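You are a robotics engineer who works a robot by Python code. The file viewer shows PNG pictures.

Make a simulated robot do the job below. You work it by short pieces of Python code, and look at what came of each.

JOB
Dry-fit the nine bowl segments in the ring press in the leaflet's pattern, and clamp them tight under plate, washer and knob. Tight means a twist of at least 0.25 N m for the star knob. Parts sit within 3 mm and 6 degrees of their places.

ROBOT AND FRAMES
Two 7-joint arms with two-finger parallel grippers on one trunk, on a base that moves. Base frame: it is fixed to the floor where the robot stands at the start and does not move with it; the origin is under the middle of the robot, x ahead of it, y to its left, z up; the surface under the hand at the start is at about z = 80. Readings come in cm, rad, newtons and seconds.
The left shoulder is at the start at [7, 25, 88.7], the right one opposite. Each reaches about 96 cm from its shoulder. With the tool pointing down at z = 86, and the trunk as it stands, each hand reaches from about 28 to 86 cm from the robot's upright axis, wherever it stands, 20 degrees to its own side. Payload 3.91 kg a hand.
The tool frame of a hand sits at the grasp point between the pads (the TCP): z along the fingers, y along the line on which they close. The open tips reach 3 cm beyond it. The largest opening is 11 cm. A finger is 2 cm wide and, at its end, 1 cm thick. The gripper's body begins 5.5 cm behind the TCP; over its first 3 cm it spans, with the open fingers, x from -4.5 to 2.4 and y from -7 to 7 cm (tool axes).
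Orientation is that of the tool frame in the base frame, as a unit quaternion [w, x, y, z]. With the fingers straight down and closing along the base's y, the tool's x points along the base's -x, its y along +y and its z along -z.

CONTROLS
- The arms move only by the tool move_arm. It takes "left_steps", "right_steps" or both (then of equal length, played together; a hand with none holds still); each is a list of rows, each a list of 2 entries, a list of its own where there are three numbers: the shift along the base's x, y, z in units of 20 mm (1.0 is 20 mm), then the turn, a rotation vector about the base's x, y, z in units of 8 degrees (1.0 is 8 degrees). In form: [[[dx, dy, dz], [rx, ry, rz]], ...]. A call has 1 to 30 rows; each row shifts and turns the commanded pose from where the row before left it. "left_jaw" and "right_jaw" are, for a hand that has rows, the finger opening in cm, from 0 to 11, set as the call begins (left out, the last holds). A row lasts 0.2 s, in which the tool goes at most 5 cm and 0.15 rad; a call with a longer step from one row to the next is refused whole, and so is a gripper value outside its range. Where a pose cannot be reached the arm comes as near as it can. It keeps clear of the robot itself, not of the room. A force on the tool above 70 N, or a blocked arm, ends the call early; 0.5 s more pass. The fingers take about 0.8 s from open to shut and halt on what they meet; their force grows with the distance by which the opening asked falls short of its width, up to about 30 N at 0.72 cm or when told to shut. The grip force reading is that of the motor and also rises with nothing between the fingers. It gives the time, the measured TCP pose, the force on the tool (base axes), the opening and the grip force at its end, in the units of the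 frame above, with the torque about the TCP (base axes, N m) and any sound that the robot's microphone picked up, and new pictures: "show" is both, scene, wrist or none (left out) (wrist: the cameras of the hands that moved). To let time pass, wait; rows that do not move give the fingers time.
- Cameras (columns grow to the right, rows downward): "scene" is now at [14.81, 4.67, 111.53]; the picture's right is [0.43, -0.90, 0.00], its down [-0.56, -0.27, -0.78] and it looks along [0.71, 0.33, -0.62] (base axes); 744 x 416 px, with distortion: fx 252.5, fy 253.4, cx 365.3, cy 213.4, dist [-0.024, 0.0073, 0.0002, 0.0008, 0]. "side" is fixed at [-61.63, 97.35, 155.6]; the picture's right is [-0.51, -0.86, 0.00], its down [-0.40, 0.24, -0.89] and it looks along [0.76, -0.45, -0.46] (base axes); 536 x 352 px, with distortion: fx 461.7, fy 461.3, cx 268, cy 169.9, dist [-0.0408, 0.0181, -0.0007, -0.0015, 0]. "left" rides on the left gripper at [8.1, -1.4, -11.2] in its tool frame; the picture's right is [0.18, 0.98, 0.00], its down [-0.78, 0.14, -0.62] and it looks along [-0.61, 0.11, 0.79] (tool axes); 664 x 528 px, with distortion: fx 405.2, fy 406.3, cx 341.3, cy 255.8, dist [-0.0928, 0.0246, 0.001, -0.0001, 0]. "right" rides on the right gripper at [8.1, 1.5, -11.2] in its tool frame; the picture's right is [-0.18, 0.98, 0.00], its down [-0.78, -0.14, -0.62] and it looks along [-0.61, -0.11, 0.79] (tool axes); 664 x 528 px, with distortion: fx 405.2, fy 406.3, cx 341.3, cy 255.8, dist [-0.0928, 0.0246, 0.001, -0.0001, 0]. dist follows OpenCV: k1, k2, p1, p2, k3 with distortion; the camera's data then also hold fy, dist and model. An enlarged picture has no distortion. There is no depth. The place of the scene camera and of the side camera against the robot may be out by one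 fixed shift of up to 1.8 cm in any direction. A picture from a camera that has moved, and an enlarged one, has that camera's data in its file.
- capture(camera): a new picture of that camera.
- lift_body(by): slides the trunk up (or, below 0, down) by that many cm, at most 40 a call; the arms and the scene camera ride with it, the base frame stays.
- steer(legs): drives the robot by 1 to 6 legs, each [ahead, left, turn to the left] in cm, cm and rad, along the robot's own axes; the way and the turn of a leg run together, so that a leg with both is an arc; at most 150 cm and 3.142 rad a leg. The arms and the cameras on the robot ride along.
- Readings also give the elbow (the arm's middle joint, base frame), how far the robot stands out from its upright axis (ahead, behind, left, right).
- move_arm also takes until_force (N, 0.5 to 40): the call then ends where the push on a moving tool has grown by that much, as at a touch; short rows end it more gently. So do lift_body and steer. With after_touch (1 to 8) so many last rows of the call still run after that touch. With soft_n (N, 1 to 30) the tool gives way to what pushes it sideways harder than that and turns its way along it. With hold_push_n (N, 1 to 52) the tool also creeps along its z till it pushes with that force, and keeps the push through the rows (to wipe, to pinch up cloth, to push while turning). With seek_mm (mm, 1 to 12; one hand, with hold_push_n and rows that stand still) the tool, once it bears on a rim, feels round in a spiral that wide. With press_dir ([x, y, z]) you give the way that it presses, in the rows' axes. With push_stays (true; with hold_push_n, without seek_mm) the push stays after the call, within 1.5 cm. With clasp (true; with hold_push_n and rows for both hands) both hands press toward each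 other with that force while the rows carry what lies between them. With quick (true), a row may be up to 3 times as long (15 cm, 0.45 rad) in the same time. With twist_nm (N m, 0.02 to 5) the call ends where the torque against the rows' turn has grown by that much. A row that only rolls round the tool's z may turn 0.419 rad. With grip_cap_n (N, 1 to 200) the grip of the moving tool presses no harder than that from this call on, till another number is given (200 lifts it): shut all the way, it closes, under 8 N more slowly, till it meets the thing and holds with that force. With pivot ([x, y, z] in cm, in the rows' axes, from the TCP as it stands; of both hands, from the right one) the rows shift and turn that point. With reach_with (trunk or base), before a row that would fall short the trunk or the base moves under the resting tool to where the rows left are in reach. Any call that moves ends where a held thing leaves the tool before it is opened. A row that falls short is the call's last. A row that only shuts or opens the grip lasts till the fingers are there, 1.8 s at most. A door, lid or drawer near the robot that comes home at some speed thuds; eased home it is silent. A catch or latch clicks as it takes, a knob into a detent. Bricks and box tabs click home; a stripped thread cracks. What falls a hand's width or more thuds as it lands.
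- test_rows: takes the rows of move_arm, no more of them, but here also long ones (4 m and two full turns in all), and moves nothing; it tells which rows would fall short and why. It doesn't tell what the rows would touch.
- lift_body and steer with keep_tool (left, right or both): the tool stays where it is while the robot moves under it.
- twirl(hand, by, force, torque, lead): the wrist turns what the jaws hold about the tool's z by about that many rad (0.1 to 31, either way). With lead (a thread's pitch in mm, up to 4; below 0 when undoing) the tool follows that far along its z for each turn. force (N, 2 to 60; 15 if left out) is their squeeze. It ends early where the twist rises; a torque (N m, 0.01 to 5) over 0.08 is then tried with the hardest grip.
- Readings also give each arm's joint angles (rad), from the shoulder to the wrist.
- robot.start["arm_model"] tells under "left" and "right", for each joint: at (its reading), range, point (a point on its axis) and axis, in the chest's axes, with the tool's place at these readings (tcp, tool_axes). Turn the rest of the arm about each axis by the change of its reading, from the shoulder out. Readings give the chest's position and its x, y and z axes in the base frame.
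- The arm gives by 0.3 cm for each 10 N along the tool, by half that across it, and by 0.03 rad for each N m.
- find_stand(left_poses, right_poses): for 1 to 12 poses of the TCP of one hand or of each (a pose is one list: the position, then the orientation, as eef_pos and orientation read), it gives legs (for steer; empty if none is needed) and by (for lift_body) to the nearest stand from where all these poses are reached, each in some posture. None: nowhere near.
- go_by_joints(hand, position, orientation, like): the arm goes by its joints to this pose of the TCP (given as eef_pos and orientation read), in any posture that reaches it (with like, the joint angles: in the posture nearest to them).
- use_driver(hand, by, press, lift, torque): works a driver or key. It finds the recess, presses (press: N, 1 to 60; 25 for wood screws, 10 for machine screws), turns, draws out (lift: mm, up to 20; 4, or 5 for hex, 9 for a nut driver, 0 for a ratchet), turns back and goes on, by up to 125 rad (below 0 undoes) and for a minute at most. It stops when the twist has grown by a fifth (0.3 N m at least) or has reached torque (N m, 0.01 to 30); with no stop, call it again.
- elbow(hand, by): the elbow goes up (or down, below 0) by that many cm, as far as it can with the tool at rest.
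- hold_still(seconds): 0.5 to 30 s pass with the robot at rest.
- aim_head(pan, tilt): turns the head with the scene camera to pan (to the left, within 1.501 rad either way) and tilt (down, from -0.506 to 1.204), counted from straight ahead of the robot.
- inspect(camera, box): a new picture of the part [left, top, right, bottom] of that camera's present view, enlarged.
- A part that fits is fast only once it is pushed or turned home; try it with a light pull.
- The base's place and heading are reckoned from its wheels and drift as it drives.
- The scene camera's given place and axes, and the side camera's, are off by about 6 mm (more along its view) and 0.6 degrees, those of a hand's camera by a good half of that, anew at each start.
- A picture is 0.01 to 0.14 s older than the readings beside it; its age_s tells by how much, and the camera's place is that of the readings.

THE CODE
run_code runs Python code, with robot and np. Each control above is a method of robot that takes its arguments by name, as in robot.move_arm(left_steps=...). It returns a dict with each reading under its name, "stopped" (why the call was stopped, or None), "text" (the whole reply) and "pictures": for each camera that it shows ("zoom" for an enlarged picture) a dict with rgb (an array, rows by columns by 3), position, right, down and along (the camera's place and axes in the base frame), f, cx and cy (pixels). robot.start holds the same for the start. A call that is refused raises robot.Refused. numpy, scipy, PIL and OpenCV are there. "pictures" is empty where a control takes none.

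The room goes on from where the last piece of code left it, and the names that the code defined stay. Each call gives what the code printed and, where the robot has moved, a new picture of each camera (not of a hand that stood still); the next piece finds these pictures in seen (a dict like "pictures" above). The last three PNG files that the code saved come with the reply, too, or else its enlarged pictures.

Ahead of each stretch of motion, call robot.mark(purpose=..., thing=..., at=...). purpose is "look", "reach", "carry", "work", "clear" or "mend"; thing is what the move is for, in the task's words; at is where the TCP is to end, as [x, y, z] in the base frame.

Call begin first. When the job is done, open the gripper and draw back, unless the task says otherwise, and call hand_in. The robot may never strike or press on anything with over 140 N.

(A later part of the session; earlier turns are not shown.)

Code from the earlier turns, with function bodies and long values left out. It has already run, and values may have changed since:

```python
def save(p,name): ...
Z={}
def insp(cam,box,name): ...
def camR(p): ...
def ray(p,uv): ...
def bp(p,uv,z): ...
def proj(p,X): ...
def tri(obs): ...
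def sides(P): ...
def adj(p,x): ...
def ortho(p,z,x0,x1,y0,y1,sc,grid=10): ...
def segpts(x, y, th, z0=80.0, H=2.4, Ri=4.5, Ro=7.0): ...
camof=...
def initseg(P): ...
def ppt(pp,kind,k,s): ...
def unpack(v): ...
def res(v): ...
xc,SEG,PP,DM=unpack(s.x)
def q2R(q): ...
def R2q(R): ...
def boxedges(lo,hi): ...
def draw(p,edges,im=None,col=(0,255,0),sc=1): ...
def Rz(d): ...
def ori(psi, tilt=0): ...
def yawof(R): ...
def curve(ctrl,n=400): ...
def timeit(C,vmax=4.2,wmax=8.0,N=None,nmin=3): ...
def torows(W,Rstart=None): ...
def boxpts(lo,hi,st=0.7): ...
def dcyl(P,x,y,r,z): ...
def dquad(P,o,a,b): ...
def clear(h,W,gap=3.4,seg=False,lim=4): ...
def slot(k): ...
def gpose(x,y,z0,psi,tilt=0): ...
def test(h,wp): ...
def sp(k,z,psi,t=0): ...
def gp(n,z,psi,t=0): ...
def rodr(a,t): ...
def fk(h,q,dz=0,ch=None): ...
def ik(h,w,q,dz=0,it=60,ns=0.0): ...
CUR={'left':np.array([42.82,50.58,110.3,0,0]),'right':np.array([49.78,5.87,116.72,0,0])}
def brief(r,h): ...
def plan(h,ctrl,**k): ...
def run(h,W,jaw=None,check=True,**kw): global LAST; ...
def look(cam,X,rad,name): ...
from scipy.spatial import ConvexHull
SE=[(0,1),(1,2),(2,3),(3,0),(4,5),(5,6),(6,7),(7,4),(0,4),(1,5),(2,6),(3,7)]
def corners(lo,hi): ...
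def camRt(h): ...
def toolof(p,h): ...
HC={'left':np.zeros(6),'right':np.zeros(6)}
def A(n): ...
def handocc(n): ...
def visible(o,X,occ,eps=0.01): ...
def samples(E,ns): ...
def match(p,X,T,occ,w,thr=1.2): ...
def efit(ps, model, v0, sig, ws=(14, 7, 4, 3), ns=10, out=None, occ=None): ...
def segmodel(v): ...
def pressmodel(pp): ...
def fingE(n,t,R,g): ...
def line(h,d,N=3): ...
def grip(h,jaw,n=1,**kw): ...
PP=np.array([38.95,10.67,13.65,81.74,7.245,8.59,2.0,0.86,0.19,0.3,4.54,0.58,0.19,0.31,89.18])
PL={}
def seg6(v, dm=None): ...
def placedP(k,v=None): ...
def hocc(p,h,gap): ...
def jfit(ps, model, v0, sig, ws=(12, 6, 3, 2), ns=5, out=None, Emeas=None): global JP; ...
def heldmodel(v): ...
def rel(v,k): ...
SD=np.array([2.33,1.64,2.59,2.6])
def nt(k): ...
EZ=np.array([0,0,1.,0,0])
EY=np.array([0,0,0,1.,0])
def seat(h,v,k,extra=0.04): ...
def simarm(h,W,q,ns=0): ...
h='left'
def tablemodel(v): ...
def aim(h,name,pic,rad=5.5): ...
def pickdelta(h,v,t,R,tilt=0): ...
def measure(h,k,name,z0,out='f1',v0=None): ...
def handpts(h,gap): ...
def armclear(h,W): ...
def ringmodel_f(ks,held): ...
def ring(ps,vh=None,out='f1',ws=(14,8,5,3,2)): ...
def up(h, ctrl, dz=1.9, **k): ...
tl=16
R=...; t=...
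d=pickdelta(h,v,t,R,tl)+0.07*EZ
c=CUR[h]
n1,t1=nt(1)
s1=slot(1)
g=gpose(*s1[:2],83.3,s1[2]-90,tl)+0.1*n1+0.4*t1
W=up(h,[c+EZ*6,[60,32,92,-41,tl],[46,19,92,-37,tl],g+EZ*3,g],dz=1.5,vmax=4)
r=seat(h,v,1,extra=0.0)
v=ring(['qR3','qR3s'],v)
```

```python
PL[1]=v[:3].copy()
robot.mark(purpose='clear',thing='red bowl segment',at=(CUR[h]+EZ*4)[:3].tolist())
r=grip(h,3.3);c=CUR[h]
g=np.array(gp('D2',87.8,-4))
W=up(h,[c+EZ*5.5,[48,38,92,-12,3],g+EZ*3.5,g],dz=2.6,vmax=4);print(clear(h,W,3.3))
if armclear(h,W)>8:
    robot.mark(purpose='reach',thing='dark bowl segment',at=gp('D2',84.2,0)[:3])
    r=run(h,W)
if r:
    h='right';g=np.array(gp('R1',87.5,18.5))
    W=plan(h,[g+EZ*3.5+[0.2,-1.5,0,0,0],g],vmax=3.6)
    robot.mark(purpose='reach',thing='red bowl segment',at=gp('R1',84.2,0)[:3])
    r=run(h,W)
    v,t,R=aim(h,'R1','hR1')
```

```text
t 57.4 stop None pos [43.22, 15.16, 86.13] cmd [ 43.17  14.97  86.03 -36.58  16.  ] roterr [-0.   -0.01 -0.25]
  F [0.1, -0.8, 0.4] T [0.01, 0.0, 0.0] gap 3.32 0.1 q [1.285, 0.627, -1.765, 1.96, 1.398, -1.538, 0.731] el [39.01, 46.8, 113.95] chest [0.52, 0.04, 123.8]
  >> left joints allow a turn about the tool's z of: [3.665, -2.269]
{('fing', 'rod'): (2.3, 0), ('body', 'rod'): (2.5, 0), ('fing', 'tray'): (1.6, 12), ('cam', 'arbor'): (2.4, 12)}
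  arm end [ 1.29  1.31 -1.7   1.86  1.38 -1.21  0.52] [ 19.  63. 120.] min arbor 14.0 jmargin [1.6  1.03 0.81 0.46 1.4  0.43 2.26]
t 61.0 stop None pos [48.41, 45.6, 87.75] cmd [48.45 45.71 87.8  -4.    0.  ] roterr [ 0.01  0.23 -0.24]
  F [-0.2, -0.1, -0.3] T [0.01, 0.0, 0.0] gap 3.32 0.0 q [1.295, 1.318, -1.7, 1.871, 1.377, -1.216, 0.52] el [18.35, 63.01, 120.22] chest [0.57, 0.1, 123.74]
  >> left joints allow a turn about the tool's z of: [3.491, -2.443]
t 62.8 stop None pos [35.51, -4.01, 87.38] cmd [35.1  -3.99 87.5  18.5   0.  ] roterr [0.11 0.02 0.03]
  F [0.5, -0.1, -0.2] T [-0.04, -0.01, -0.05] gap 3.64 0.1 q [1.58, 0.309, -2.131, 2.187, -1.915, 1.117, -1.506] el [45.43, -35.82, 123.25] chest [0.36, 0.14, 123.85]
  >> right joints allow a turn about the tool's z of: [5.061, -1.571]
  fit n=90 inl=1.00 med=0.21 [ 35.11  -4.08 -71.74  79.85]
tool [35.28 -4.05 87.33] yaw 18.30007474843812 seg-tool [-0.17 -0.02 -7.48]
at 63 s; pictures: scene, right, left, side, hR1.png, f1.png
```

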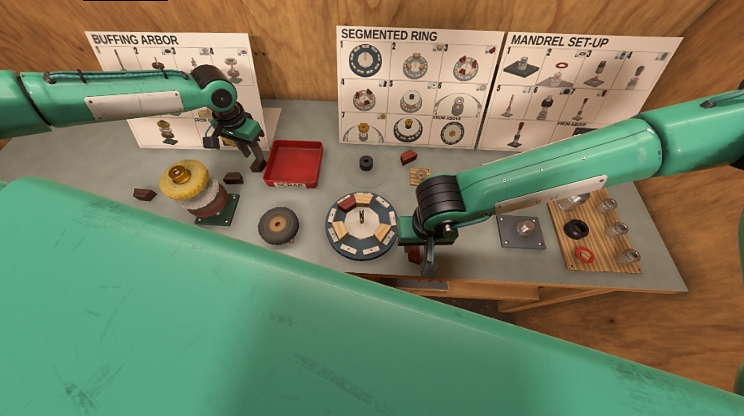

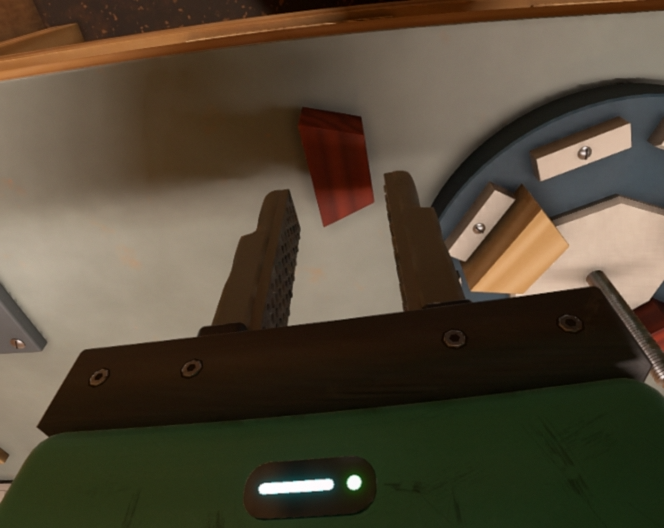

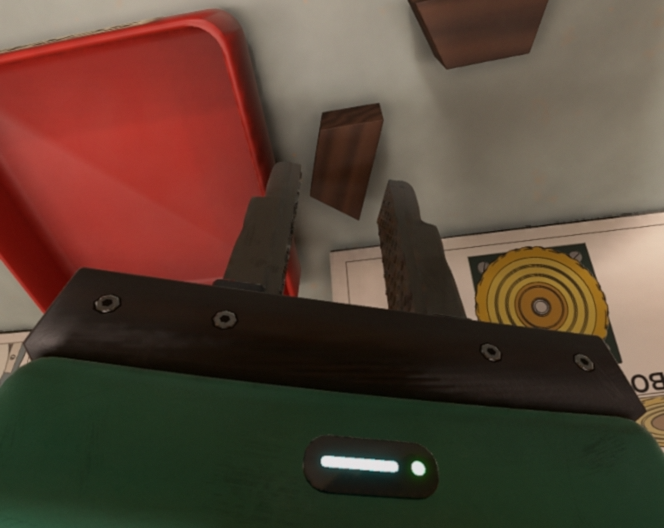

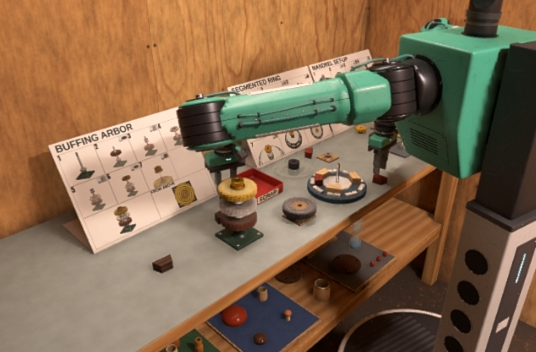

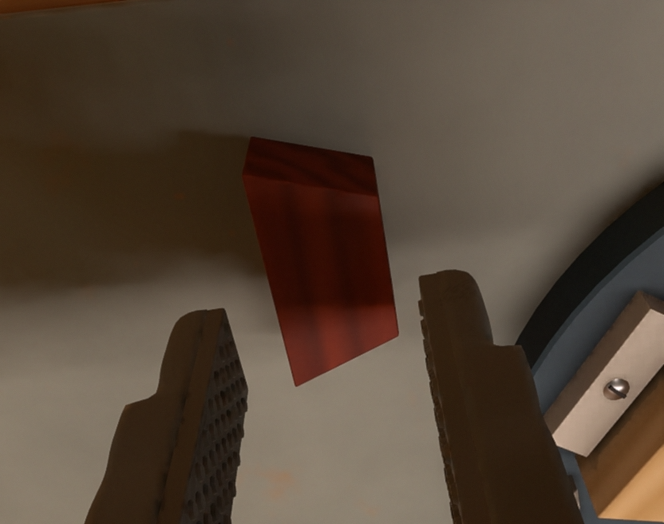

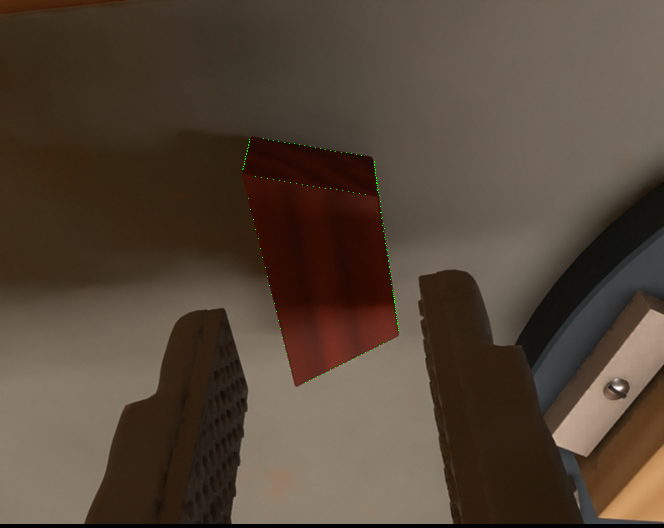

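```python
def dplaced(P):
    d=np.full(len(P),99.)
    for k in PL:
        Eq=ConvexHull(placedP(k)).equations;d=np.minimum(d,(P@Eq[:,:3].T+Eq[:,3]).max(1))
    return d
def segclear(W,g,s,z0):
    # held segment (pose s,z0 at hand pose g) against those placed, along W
    P=seg6([*s,z0,0,0]);X=np.vstack([np.linspace(P[i],P[j],12) for i,j in SE]);X=(X-g[:3])@ori(*g[3:])
    return np.array([dplaced(X@ori(*w[3:]).T+w[:3]).min() for a_,b_ in zip(W[:-1],W[1:]) for w in np.linspace(a_,b_,4)[1:]]).reshape(-1,3).min(1)
def arc(h,via,g,dz0=1.5,dz1=2.0,**k):
    c=CUR[h];C=curve([c+EZ*dz0]+[np.array(x,float) for x in via]+[g+EZ*dz1])
    return timeit(np.vstack([np.linspace(c,c+EZ*dz0,20)[:-1],C,np.linspace(g+EZ*dz1,g,20)[1:]]),**k)
CUR[h][:3]=[35.27,-4.02,87.38]
d=pickdelta(h,v,t,R)+0.08*EZ;print(d)
r=run(h,line(h,d,4));r=grip(h,0)
c=CUR[h];k=7;n1,t1=nt(k);s1=slot(k);s1[:2]+=(0.1*n1+0.45*t1)[:2];g=gpose(*s1[:2],83.35,s1[2]-270)
W=arc(h,[c+EZ*7.5,g+EZ*4.3],g,vmax=3.2);print(W,clear(h,W,2.5,True),segclear(W,g,s1,83.3))
robot.mark(purpose='carry',thing='red bowl segment',at=(g-1.5*EZ)[:3].tolist())
if r[h+'_finger_gap']>2.3 and segclear(W,g,s1,83.3).min()>0.3:
    r=run(h,W)
    if r:
        v=measure(h,k,'pR1',83.3,v0=[*s1,83.3,0,0],out=None);v=ring(['pR1','pR1s'],v);print(v,rel(v,k))
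```

```text
[-0.17 -0.02 -3.2  -0.04  0.  ]
t 63.9 stop None pos [35.17, -4.18, 84.25] cmd [35.1  -4.04 84.18 18.46  0.  ] roterr [0.11 0.02 0.07]
  F [-0.8, 0.1, 0.9] T [-0.03, 0.02, 0.04] gap 3.64 0.0 q [1.52, 0.298, -2.168, 2.15, -1.984, 1.096, -1.494] el [45.55, -35.17, 120.95] chest [0.36, 0.14, 123.85]
  >> right joints allow a turn about the tool's z of: [5.236, -1.745]
t 64.5 stop None pos [35.22, -4.21, 84.3] cmd [35.1  -4.04 84.18 18.46  0.  ] roterr [0.11 0.02 0.07]
  F [-0.1, 0.1, -0.2] T [-0.01, 0.0, -0.04] gap 2.48 29.9 q [1.52, 0.298, -2.166, 2.149, -1.981, 1.096, -1.497] el [45.55, -35.17, 120.95] chest [0.36, 0.15, 123.85]
  >> right joints allow a turn about the tool's z of: [5.236, -1.745]
[[35.1  -4.04 84.18 18.46  0.  ]
 [35.1  -4.04 85.2  18.46  0.  ]
 [35.32 -3.73 87.44 18.63  0.  ]
 [36.61 -1.92 89.66 19.63  0.  ]
 [38.35  0.53 90.7  20.99  0.  ]
 [40.19  3.12 90.88 22.42  0.  ]
 [41.69  5.24 89.97 23.59  0.  ]
 [41.77  5.35 88.24 23.65  0.  ]
 [41.77  5.35 87.55 23.65  0.  ]] {('fing', 'rod'): (2.8, 8), ('body', 'rod'): (3.8, 8)} [6.02 5.66 3.54 2.03 2.44 1.65 0.48 0.48]
t 66.6 stop None pos [41.74, 5.47, 87.69] cmd [41.77  5.35 87.55 23.65  0.  ] roterr [ 0.31  0.18 -0.11]
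  F [0.2, 0.4, -0.3] T [-0.02, -0.02, 0.0] gap 2.48 29.9 q [1.574, 0.113, -2.037, 1.878, -1.721, 1.122, -1.754] el [46.71, -27.69, 122.95] chest [0.46, 0.29, 123.6]
  >> right joints allow a turn about the tool's z of: [5.236, -1.222]
  press n=352 inl=0.96 med=0.20 | model n=98 inl=0.79 med=0.49
  cam pR1 [-0.17 -0.03 -0.08] [ 0.12 -0.09  0.09] [41.61  5.48 87.63]
  cam pR1s [ 0.14  0.08 -0.4 ] [-0.04 -0.12 -0.09] 
held [ 41.49   5.73 295.7   83.35   2.72   3.31] rel [-0.35  0.34  2.05]
  press n=356 inl=0.96 med=0.19 | model n=650 inl=0.92 med=0.27
  cam pR1 [-0.14 -0.02 -0.05] [0.08 0.05 0.04] [41.62  5.48 87.64]
  cam pR1s [-0.   -0.03 -0.42] [-0.05 -0.13 -0.01] 
  k 0 [0.04 0.04 0.27]
  k 1 [ 0.04  0.08 -0.66]
  k 3 [ 0.02 -0.07 -1.46]
  k 6 [-0.06  0.02 -0.42]
[ 41.53   5.65 293.67  83.34  -0.75   2.65] [-0.26  0.35  0.02]
at 67 s; pictures: scene, right, side, pR1.png, pR1s.png, f1.png
```

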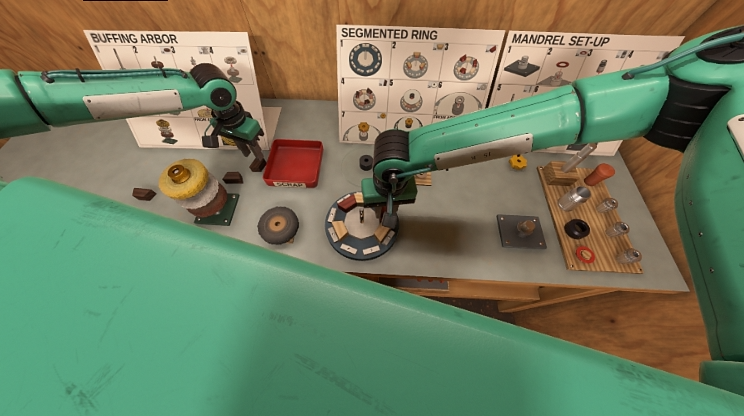

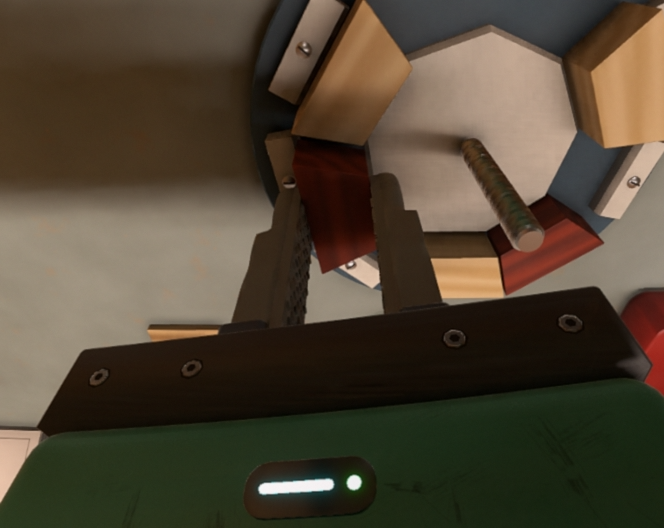

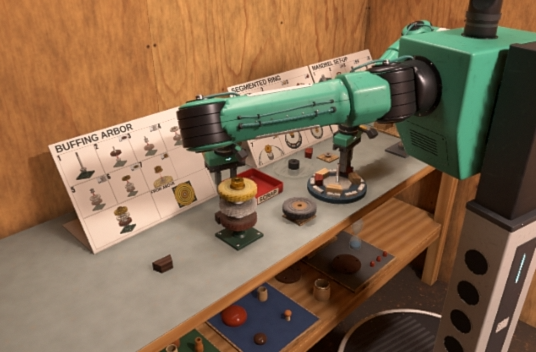

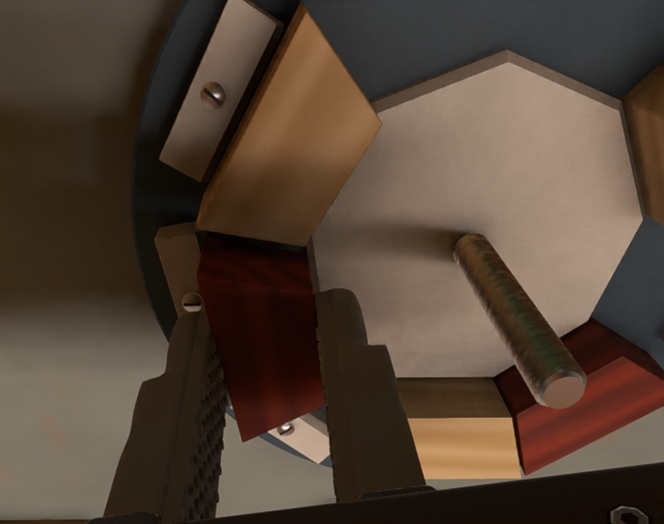

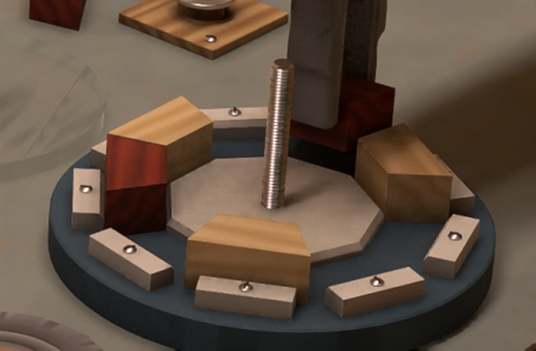

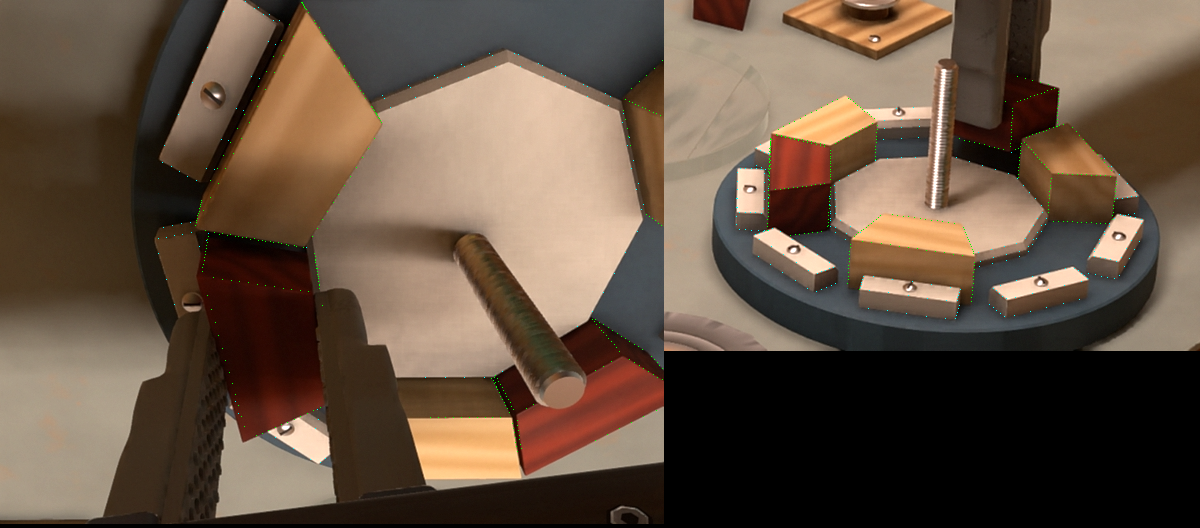

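```python
def enh(n):
    p=Z[n]
    if 'raw' not in p:
        p['raw']=p['rgb'];p['rgb']=(np.clip(((np.asarray(p['raw'],float)+3)/258)**.55,0,1)*200-15)
def meas2(h,k,name,tilt=0,take=True,dzg=0.08,out='f1'):
    s0=slot(k)
    if take: look(h,[*(s0[:2]*.72+PP[:2]*.28),83.2],6.5,name);look('side',[*PP[:2],83.5],7.5,name+'s')
    enh(name);enh(name+'s')
    def guess(p):
        t,R=toolof(p,h);ps=yawof(R);g=gpose(0,0,0,ps,tilt);th=s0[2]+(ps+90-s0[2]+90)%180-90
        return np.array([t[0]-g[0],t[1]-g[1],th,t[2]-g[2]-dzg,0,0])
    vg=guess(A(name));big=seg6(vg-[0,0,0,.2,0,0],SD+[.4,.2,.2,.4])
    def m0(v):
        E=[];O=[big]
        for kk in PL: P=placedP(kk);E+=[(P[a],P[b]) for a,b in SE[:4]];O.append(P)
        return E,O
    jfit([name,name+'s'],m0,[0.],[1.],ws=(16,10,6,3))
    keep={}
    for n,p in zip([name,name+'s'],JP): OV[n]=p
    vg=guess(JP[0]);print('guess',vg,rel(vg,k))
    ks=sorted(PL);v=jfit([name,name+'s'],ringmodel_f(ks,True),np.r_[np.concatenate([PL[j] for j in ks]),vg],[.1,.1,1]*len(ks)+[.15,.15,.3,.15,.12,.12],ws=(7,5,3,2),out=out)
    for i,j in enumerate(ks): PL[j]=v[3*i:3*i+3].copy();print('  k',j,rel(PL[j],j))
    v=v[-6:];print('held',v,'rel',rel(v,k));return v
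OV={}
def A(n):
    if n in OV: return dict(OV[n])
    c=camof[n];p=Z[n]
    if c in HC:
        t,R=toolof(p,c);return adj(p,np.r_[R@HC[c][:3],R@HC[c][3:]])
    return adj(p,xc[c])
v=meas2(h,7,'pR1',take=False)
```

```text
press n=355 inl=0.95 med=0.23 | model n=280 inl=0.95 med=0.24
  cam pR1 [-0.15 -0.03 -0.06] [0.11 0.01 0.07] [41.62  5.48 87.63]
  cam pR1s [ 0.05 -0.1  -0.54] [-0.05 -0.16 -0.01] 
guess [ 41.62   5.48 293.55  83.35   0.     0.  ] [-0.07  0.36 -0.1 ]
  press n=355 inl=0.97 med=0.22 | model n=668 inl=0.93 med=0.28
  cam pR1 [0.02 0.01 0.02] [-0.02  0.08 -0.02] [41.62  5.48 87.64]
  cam pR1s [-0.01  0.03  0.06] [0.   0.02 0.  ] 
  k 0 [0.04 0.04 0.35]
  k 1 [ 0.03  0.08 -0.69]
  k 3 [ 0.02 -0.07 -1.44]
  k 6 [-0.06  0.02 -0.43]
held [ 41.76   5.54 293.38  83.26  -0.07  -0.06] rel [-0.07  0.51 -0.27]
at 67 s; pictures: f1.png
```

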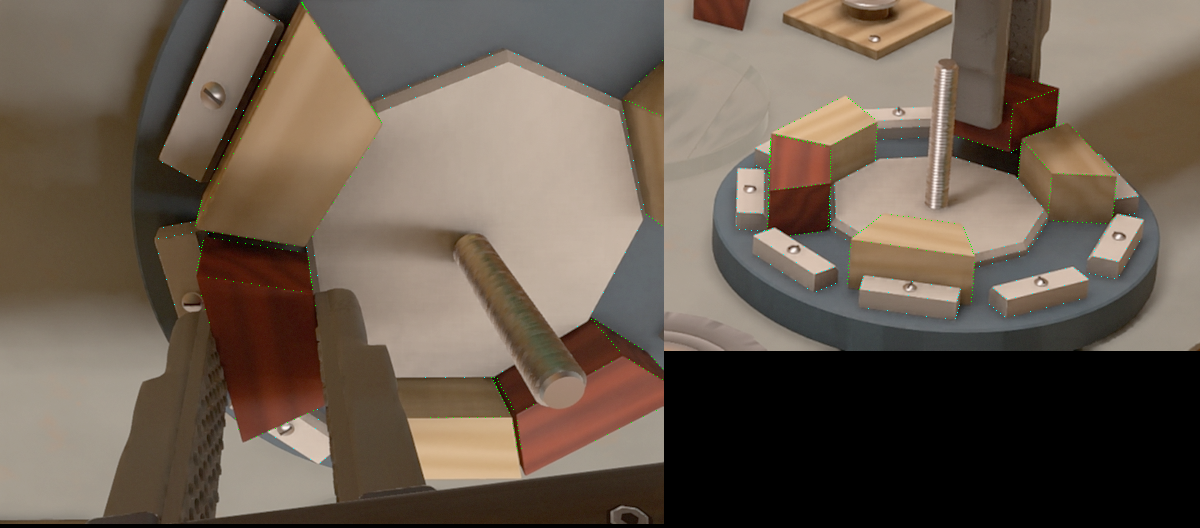

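```python
def seat(h,v,k,extra=0.0,r0=0.02,t0=0.0):
    n,t=nt(k);e=rel(v,k);d=(r0-e[0])*n+(t0-e[1])*t-e[2]*.7*EY;dz=v[3]-PP[3]+extra;c=CUR[h]
    W=np.array([c,c+d*.8-EZ*dz*.25,c+d-EZ*dz*.58,c+d-EZ*dz*.86,c+d-EZ*dz])
    return run(h,W,until_force=7)
r=seat(h,v,7)
v=meas2(h,7,'qR1')
```

```text
t 67.7 stop None pos [41.32, 5.11, 86.03] cmd [41.33  5.07 86.03 23.84  0.  ] roterr [ 0.29  0.3  -0.3 ]
  F [-1.2, 1.0, 0.5] T [0.09, 0.0, 0.03] gap 2.48 30.1 q [1.55, 0.113, -2.058, 1.874, -1.752, 1.107, -1.744] el [46.68, -27.74, 121.88] chest [0.44, 0.29, 123.61]
  >> right joints allow a turn about the tool's z of: [5.236, -1.222]
  press n=339 inl=0.97 med=0.22 | model n=223 inl=0.92 med=0.26
  cam qR1 [-0.1  -0.03 -0.08] [0.06 0.03 0.11] [41.26  5.19 86.08]
  cam qR1s [ 0.06 -0.09 -0.56] [-0.07 -0.15 -0.01] 
guess [ 41.26   5.19 293.6   81.8    0.     0.  ] [ 0.05 -0.09 -0.05]
  press n=346 inl=0.97 med=0.22 | model n=510 inl=0.92 med=0.24
  cam qR1 [0.04 0.01 0.03] [-0.03  0.18 -0.07] [41.26  5.18 86.09]
  cam qR1s [-0.03 -0.07  0.08] [0.02 0.02 0.03] 
  k 0 [0.03 0.04 0.67]
  k 1 [ 0.03  0.08 -0.56]
  k 3 [-0.01 -0.07 -1.48]
  k 6 [-0.07  0.03 -0.46]
held [ 41.27   5.3  293.49  81.78  -0.01  -0.03] rel [-0.05 -0.03 -0.16]
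at 68 s; pictures: scene, right, side, qR1.png, qR1s.png, f1.png
```

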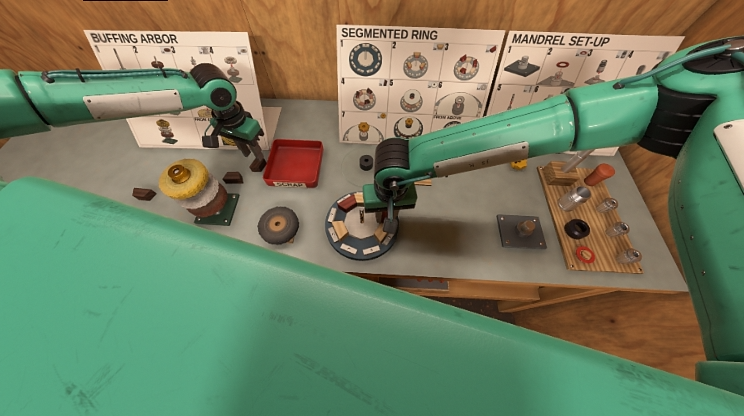

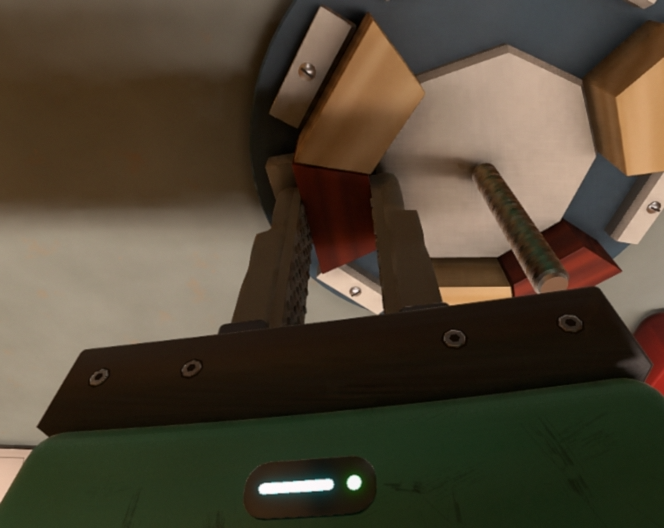

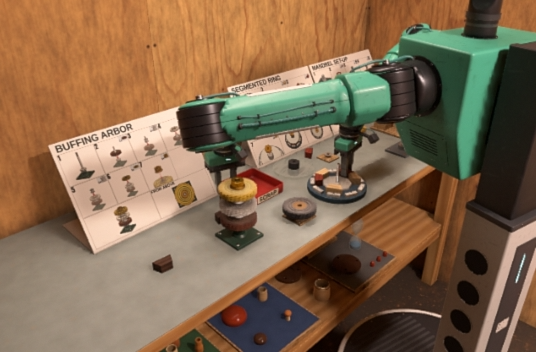

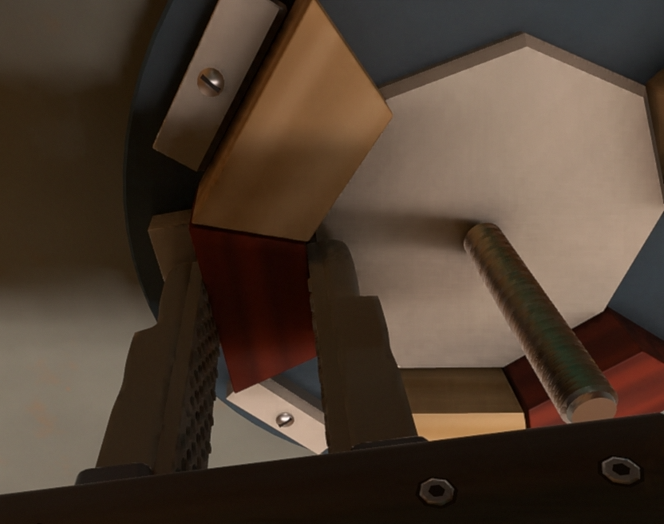

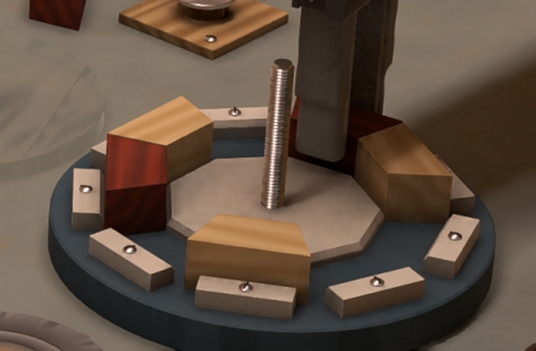

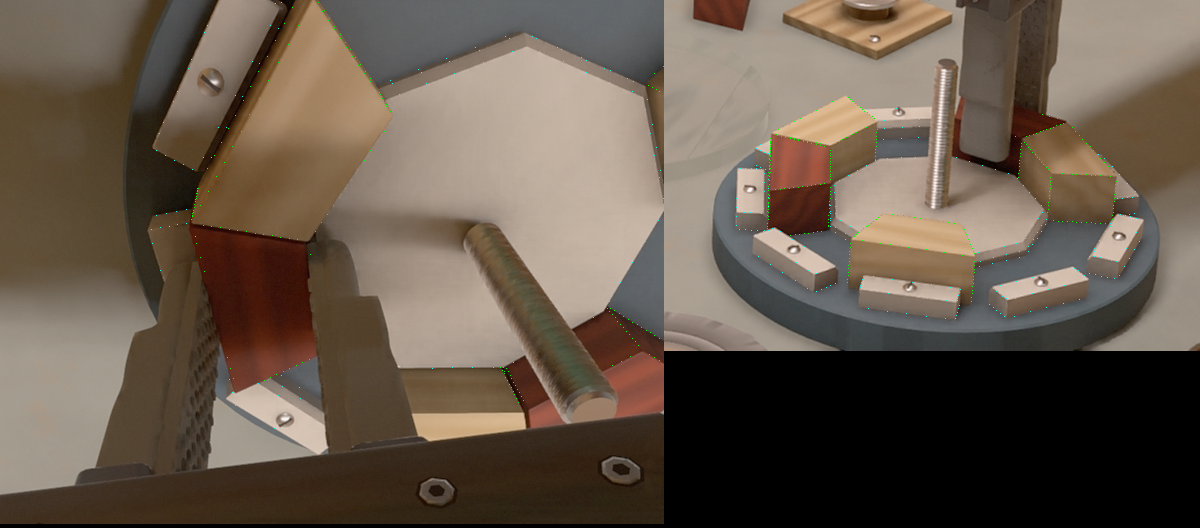

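```python
PL[7]=v[:3].copy()
robot.mark(purpose='clear',thing='red bowl segment',at=(CUR[h]+EZ*4)[:3].tolist())
r=grip(h,3.7);c=CUR[h]
g=np.array(gp('R2',87.5,-41.6))
W=up(h,[c+EZ*5.5,[60,4,92,-35,0],g+EZ*3.5,g],dz=2.6,vmax=4);print(clear(h,W,3.7))
if armclear(h,W)>8:
    robot.mark(purpose='reach',thing='red bowl segment',at=gp('R2',84.2,0)[:3])
    r=run(h,W)
    if r: v,t,R=aim(h,'R2','hR2')
```

```text
t 68.2 stop None pos [41.43, 5.08, 86.04] cmd [41.33  5.07 86.03 23.84  0.  ] roterr [ 0.2   0.16 -0.41]
  F [-0.2, -0.5, -0.3] T [-0.02, 0.01, 0.04] gap 3.67 0.0 q [1.548, 0.113, -2.058, 1.873, -1.752, 1.107, -1.745] el [46.68, -27.74, 121.88] chest [0.47, 0.27, 123.6]
  >> right joints allow a turn about the tool's z of: [5.236, -1.222]
{('fing', 'rod'): (2.2, 0), ('body', 'rod'): (2.3, 0)}
  arm end [ 1.5   0.07 -1.95  1.18 -1.49  1.19 -1.3 ] [ 47. -26. 120.] min leafR 17.8 jmargin [1.35 0.47 0.52 0.62 1.13 0.79 1.25]
t 71.4 stop None pos [63.98, 4.2, 87.63] cmd [ 63.96   4.09  87.5  -41.6    0.  ] roterr [ 0.07 -0.15 -0.24]
  F [-0.4, 0.0, -0.8] T [0.01, -0.02, -0.05] gap 3.67 0.0 q [1.51, 0.077, -1.953, 1.206, -1.492, 1.182, -1.285] el [46.74, -26.08, 120.41] chest [0.51, 0.28, 123.6]
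  >> right joints allow a turn about the tool's z of: [4.538, -1.571]
  fit n=90 inl=1.00 med=0.27 [  63.94    4.13 -131.82   79.93]
tool [63.87  4.24 87.62] yaw -41.81626250961994 seg-tool [ 0.07 -0.1  -7.69]
at 71 s; pictures: scene, right, side, hR2.png, f1.png
```

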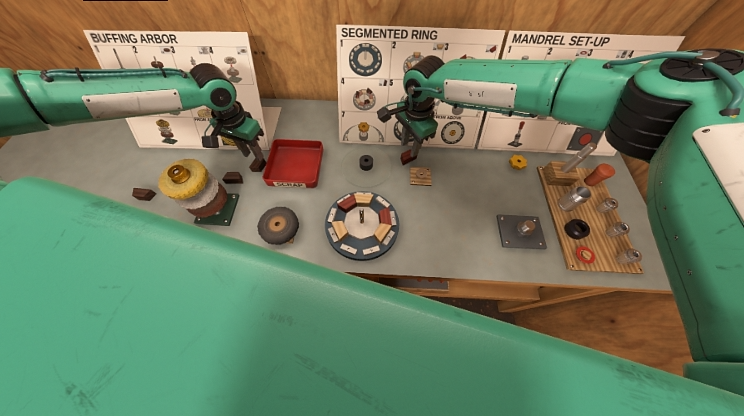

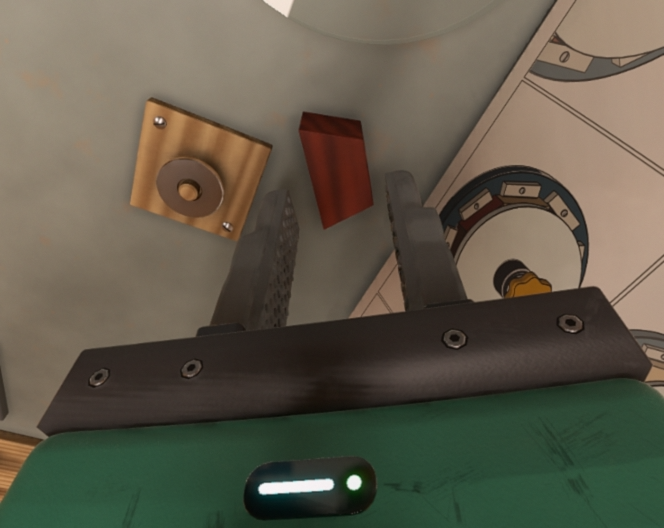

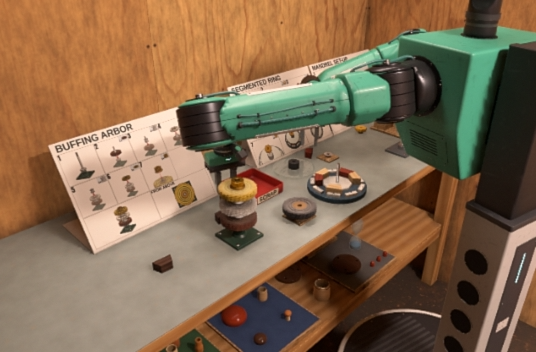

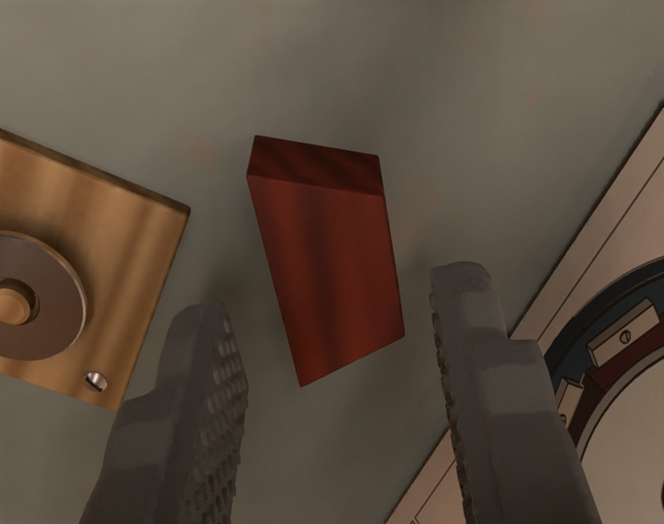

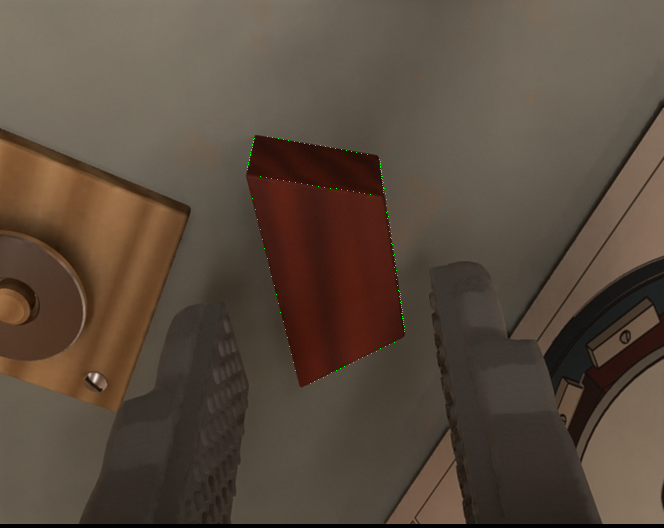

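```python
look(h,[58.8,-1,81.6],2.6,'w1')
CUR[h][:3]=[63.93,4.2,87.58]
d=pickdelta(h,v,t,R)+0.05*EZ;print(d)
r=run(h,line(h,d,4));r=grip(h,0)
c=CUR[h];k=4;n1,t1=nt(k);s1=slot(k);s1[:2]+=(0.1*n1+0.45*t1)[:2];g=gpose(*s1[:2],83.35,s1[2]-270)
W=arc(h,[c+EZ*7.5,[50,3,92,-62,0],[36,3,92,-88,0],g+EZ*4.3],g,vmax=3.8);print(W,clear(h,W,2.5,True),segclear(W,g,s1,83.3))
robot.mark(purpose='carry',thing='red bowl segment',at=(g-1.5*EZ)[:3].tolist())
if r[h+'_finger_gap']>2.3 and segclear(W,g,s1,83.3).min()>0.3 and min(x[0] for x in clear(h,W,2.5,True).values())>1.8 and armclear(h,W)>8:
    r=run(h,W)
    if r: v=meas2(h,k,'pR2')
```

```text
[ 0.07 -0.1  -3.44 -0.01  0.  ]
t 72.6 stop None pos [64.05, 3.98, 84.11] cmd [ 64.     4.1   84.14 -41.61   0.  ] roterr [ 0.07 -0.15 -0.23]
  F [-1.2, 0.1, -0.4] T [0.0, 0.01, -0.01] gap 3.67 0.0 q [1.456, 0.059, -1.972, 1.157, -1.517, 1.145, -1.302] el [46.39, -25.64, 118.46] chest [0.51, 0.28, 123.6]
  >> right joints allow a turn about the tool's z of: [4.363, -1.571]
t 73.2 stop None pos [64.09, 3.97, 84.1] cmd [ 64.     4.1   84.14 -41.61   0.  ] roterr [ 0.07 -0.15 -0.23]
  F [0.2, 0.0, 0.6] T [0.01, 0.02, 0.0] gap 2.48 30.1 q [1.456, 0.058, -1.972, 1.154, -1.517, 1.147, -1.304] el [46.39, -25.64, 118.46] chest [0.51, 0.29, 123.6]
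  >> right joints allow a turn about the tool's z of: [4.363, -1.571]
[[ 64.     4.1   84.14 -41.61   0.  ]
 [ 64.     4.1   85.34 -41.61   0.  ]
 [ 63.66   4.07  87.99 -42.09   0.  ]
 [ 61.37   3.89  90.81 -45.43   0.  ]
 [ 57.81   3.61  91.78 -50.62   0.  ]
 [ 54.09   3.34  91.89 -56.16   0.  ]
 [ 50.37   3.15  91.95 -62.09   0.  ]
 [ 46.64   3.04  91.99 -68.42   0.  ]
 [ 42.91   3.    92.   -75.16   0.  ]
 [ 39.21   3.37  91.99 -82.16   0.  ]
 [ 35.87   4.94  91.96 -88.9    0.  ]
 [ 34.01   8.12  91.84 -93.42   0.  ]
 [ 33.    10.73  90.39 -96.18   0.  ]
 [ 32.94  10.89  88.36 -96.35   0.  ]
 [ 32.94  10.89  87.55 -96.35   0.  ]] {('fing', 'leafR'): (3.1, 0), ('body', 'leafR'): (3.9, 0), ('seg', 'leafR'): (2.8, 0), ('seg', 'rod'): (3.0, 11), ('fing', 'rod'): (2.6, 11), ('body', 'rod'): (3.8, 14)} [12.14 11.9  10.26  7.03  4.37  3.61  3.64  3.67  3.67  3.64  3.52  2.07  0.57  0.57]
  arm end [ 1.53 -0.07 -2.01  1.92 -1.77  1.18  0.59] [ 47. -20. 121.] min leafR 16.7 jmargin [1.32 0.33 0.55 0.46 1.09 0.8  1.69]
t 76.5 stop None pos [32.98, 10.8, 87.63] cmd [ 32.94  10.89  87.55 -96.35   0.  ] roterr [0.   0.   0.03]
  F [0.4, 0.1, -0.4] T [-0.01, -0.04, 0.0] gap 2.48 29.6 q [1.527, -0.065, -2.009, 1.937, -1.782, 1.183, 0.592] el [46.44, -20.56, 121.33] chest [0.41, 0.34, 123.65]
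  >> right joints allow a turn about the tool's z of: [2.793, -3.491]
  press n=306 inl=0.94 med=0.25 | model n=254 inl=0.86 med=0.28
  cam pR2 [ 0.02 -0.09  0.09] [0.29 0.07 0.13] [32.89 10.79 87.52]
  cam pR2s [ 0.12 -0.07 -0.34] [-0.01 -0.1  -0.03] 
guess [ 32.89  10.79 173.72  83.24   0.     0.  ] [0.14 0.55 0.07]
  press n=317 inl=0.95 med=0.23 | model n=603 inl=0.93 med=0.19
  cam pR2 [-0.04  0.09 -0.03] [-0.33 -0.12  0.06] [32.88 10.81 87.53]
  cam pR2s [-0.17  0.11  0.08] [ 0.02 -0.03 -0.  ] 
  k 0 [0.05 0.01 0.13]
  k 1 [ 0.03  0.06 -0.59]
  k 3 [-0.   -0.08 -0.69]
  k 6 [-0.04  0.02 -0.68]
  k 7 [-0.05 -0.01  0.26]
held [ 32.88  10.79 173.81  83.36   0.38   0.04] rel [0.15 0.55 0.16]
at 76 s; pictures: scene, right, side, pR2.png, pR2s.png, f1.png
```

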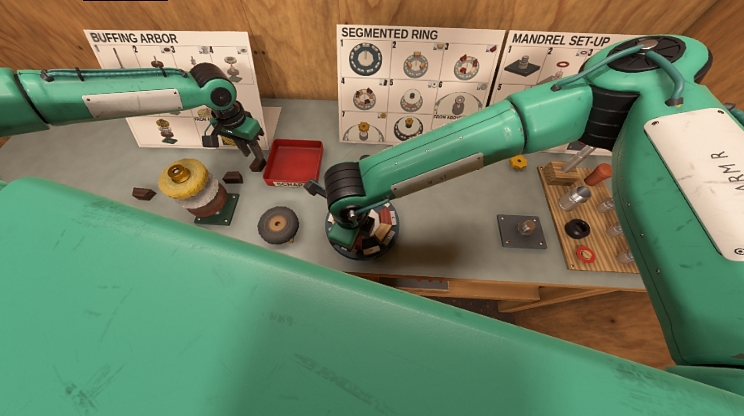

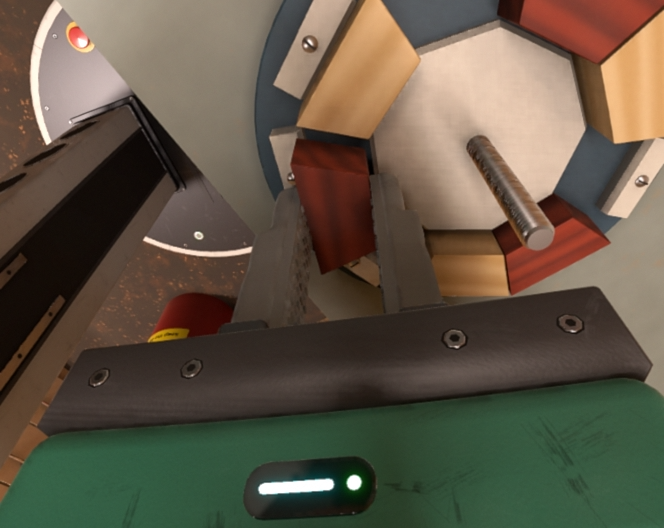

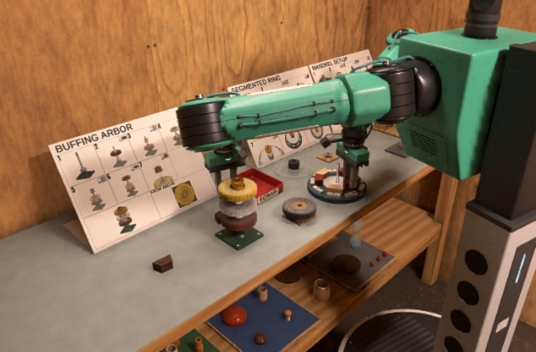

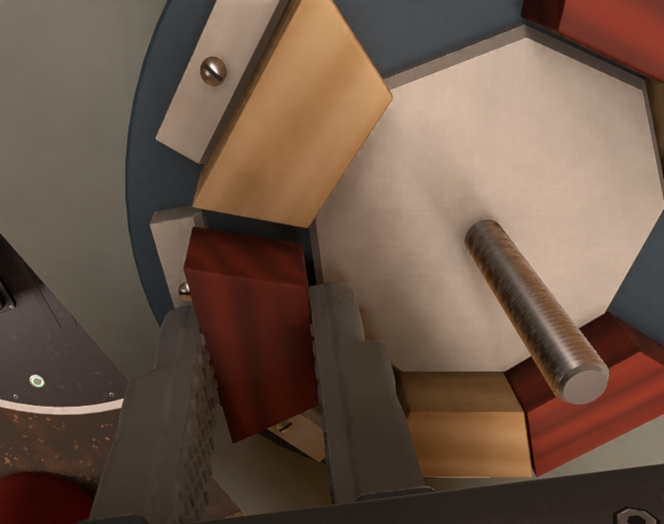

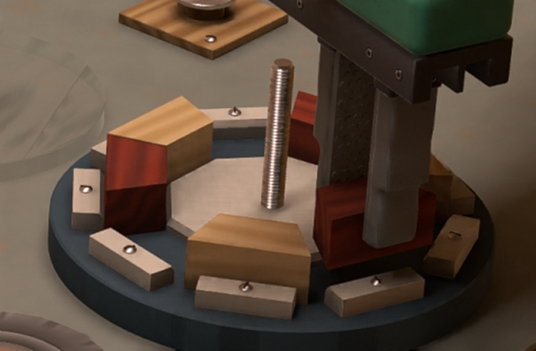

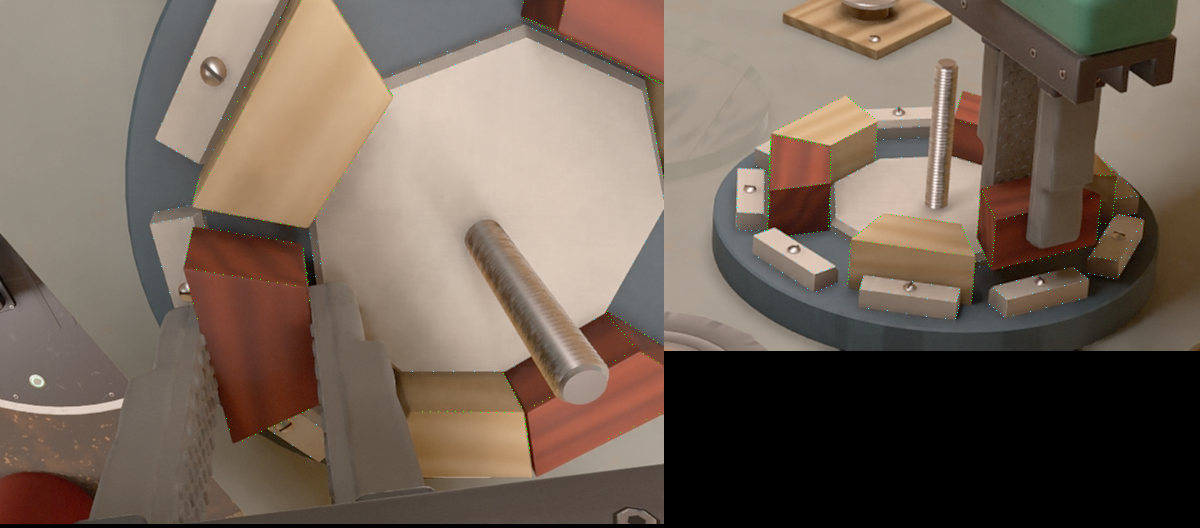

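```python
r=seat(h,v,4)
v=meas2(h,4,'qR2',dzg=0)
```

```text
t 77.6 stop None pos [33.2, 11.31, 85.82] cmd [ 33.12  11.42  85.93 -96.46   0.  ] roterr [-0.26 -0.23 -0.02]
  F [-0.2, -0.1, -0.3] T [-0.01, -0.02, 0.01] gap 2.48 30.1 q [1.518, -0.089, -2.037, 1.904, -1.791, 1.159, 0.595] el [46.51, -19.74, 120.55] chest [0.34, 0.26, 123.22]
  >> right joints allow a turn about the tool's z of: [2.967, -3.491]
  press n=299 inl=0.97 med=0.21 | model n=199 inl=0.88 med=0.20
  cam qR2 [ 0.07 -0.04  0.01] [-0.05 -0.05  0.08] [33.07 11.34 85.91]
  cam qR2s [ 0.03  0.02 -0.42] [-0.04 -0.14 -0.04] 
guess [ 33.07  11.34 173.5   81.71   0.     0.  ] [ 0.01 -0.02 -0.15]
  press n=310 inl=0.97 med=0.23 | model n=503 inl=0.90 med=0.20
  cam qR2 [ 0.02 -0.01  0.01] [0.03 0.08 0.  ] [33.08 11.34 85.92]
  cam qR2s [ 0.01  0.1  -0.05] [-0.01 -0.02 -0.04] 
  k 0 [ 0.05 -0.02  0.34]
  k 1 [ 0.    0.05 -0.41]
  k 3 [-0.01 -0.07 -0.8 ]
  k 6 [-0.03  0.04 -1.05]
  k 7 [ 0.06  0.05 -0.42]
held [ 33.09  11.24 173.64  81.72  -3.62  -0.04] rel [-0.02  0.08 -0.01]
at 78 s; pictures: scene, right, side, qR2.png, qR2s.png, f1.png
```

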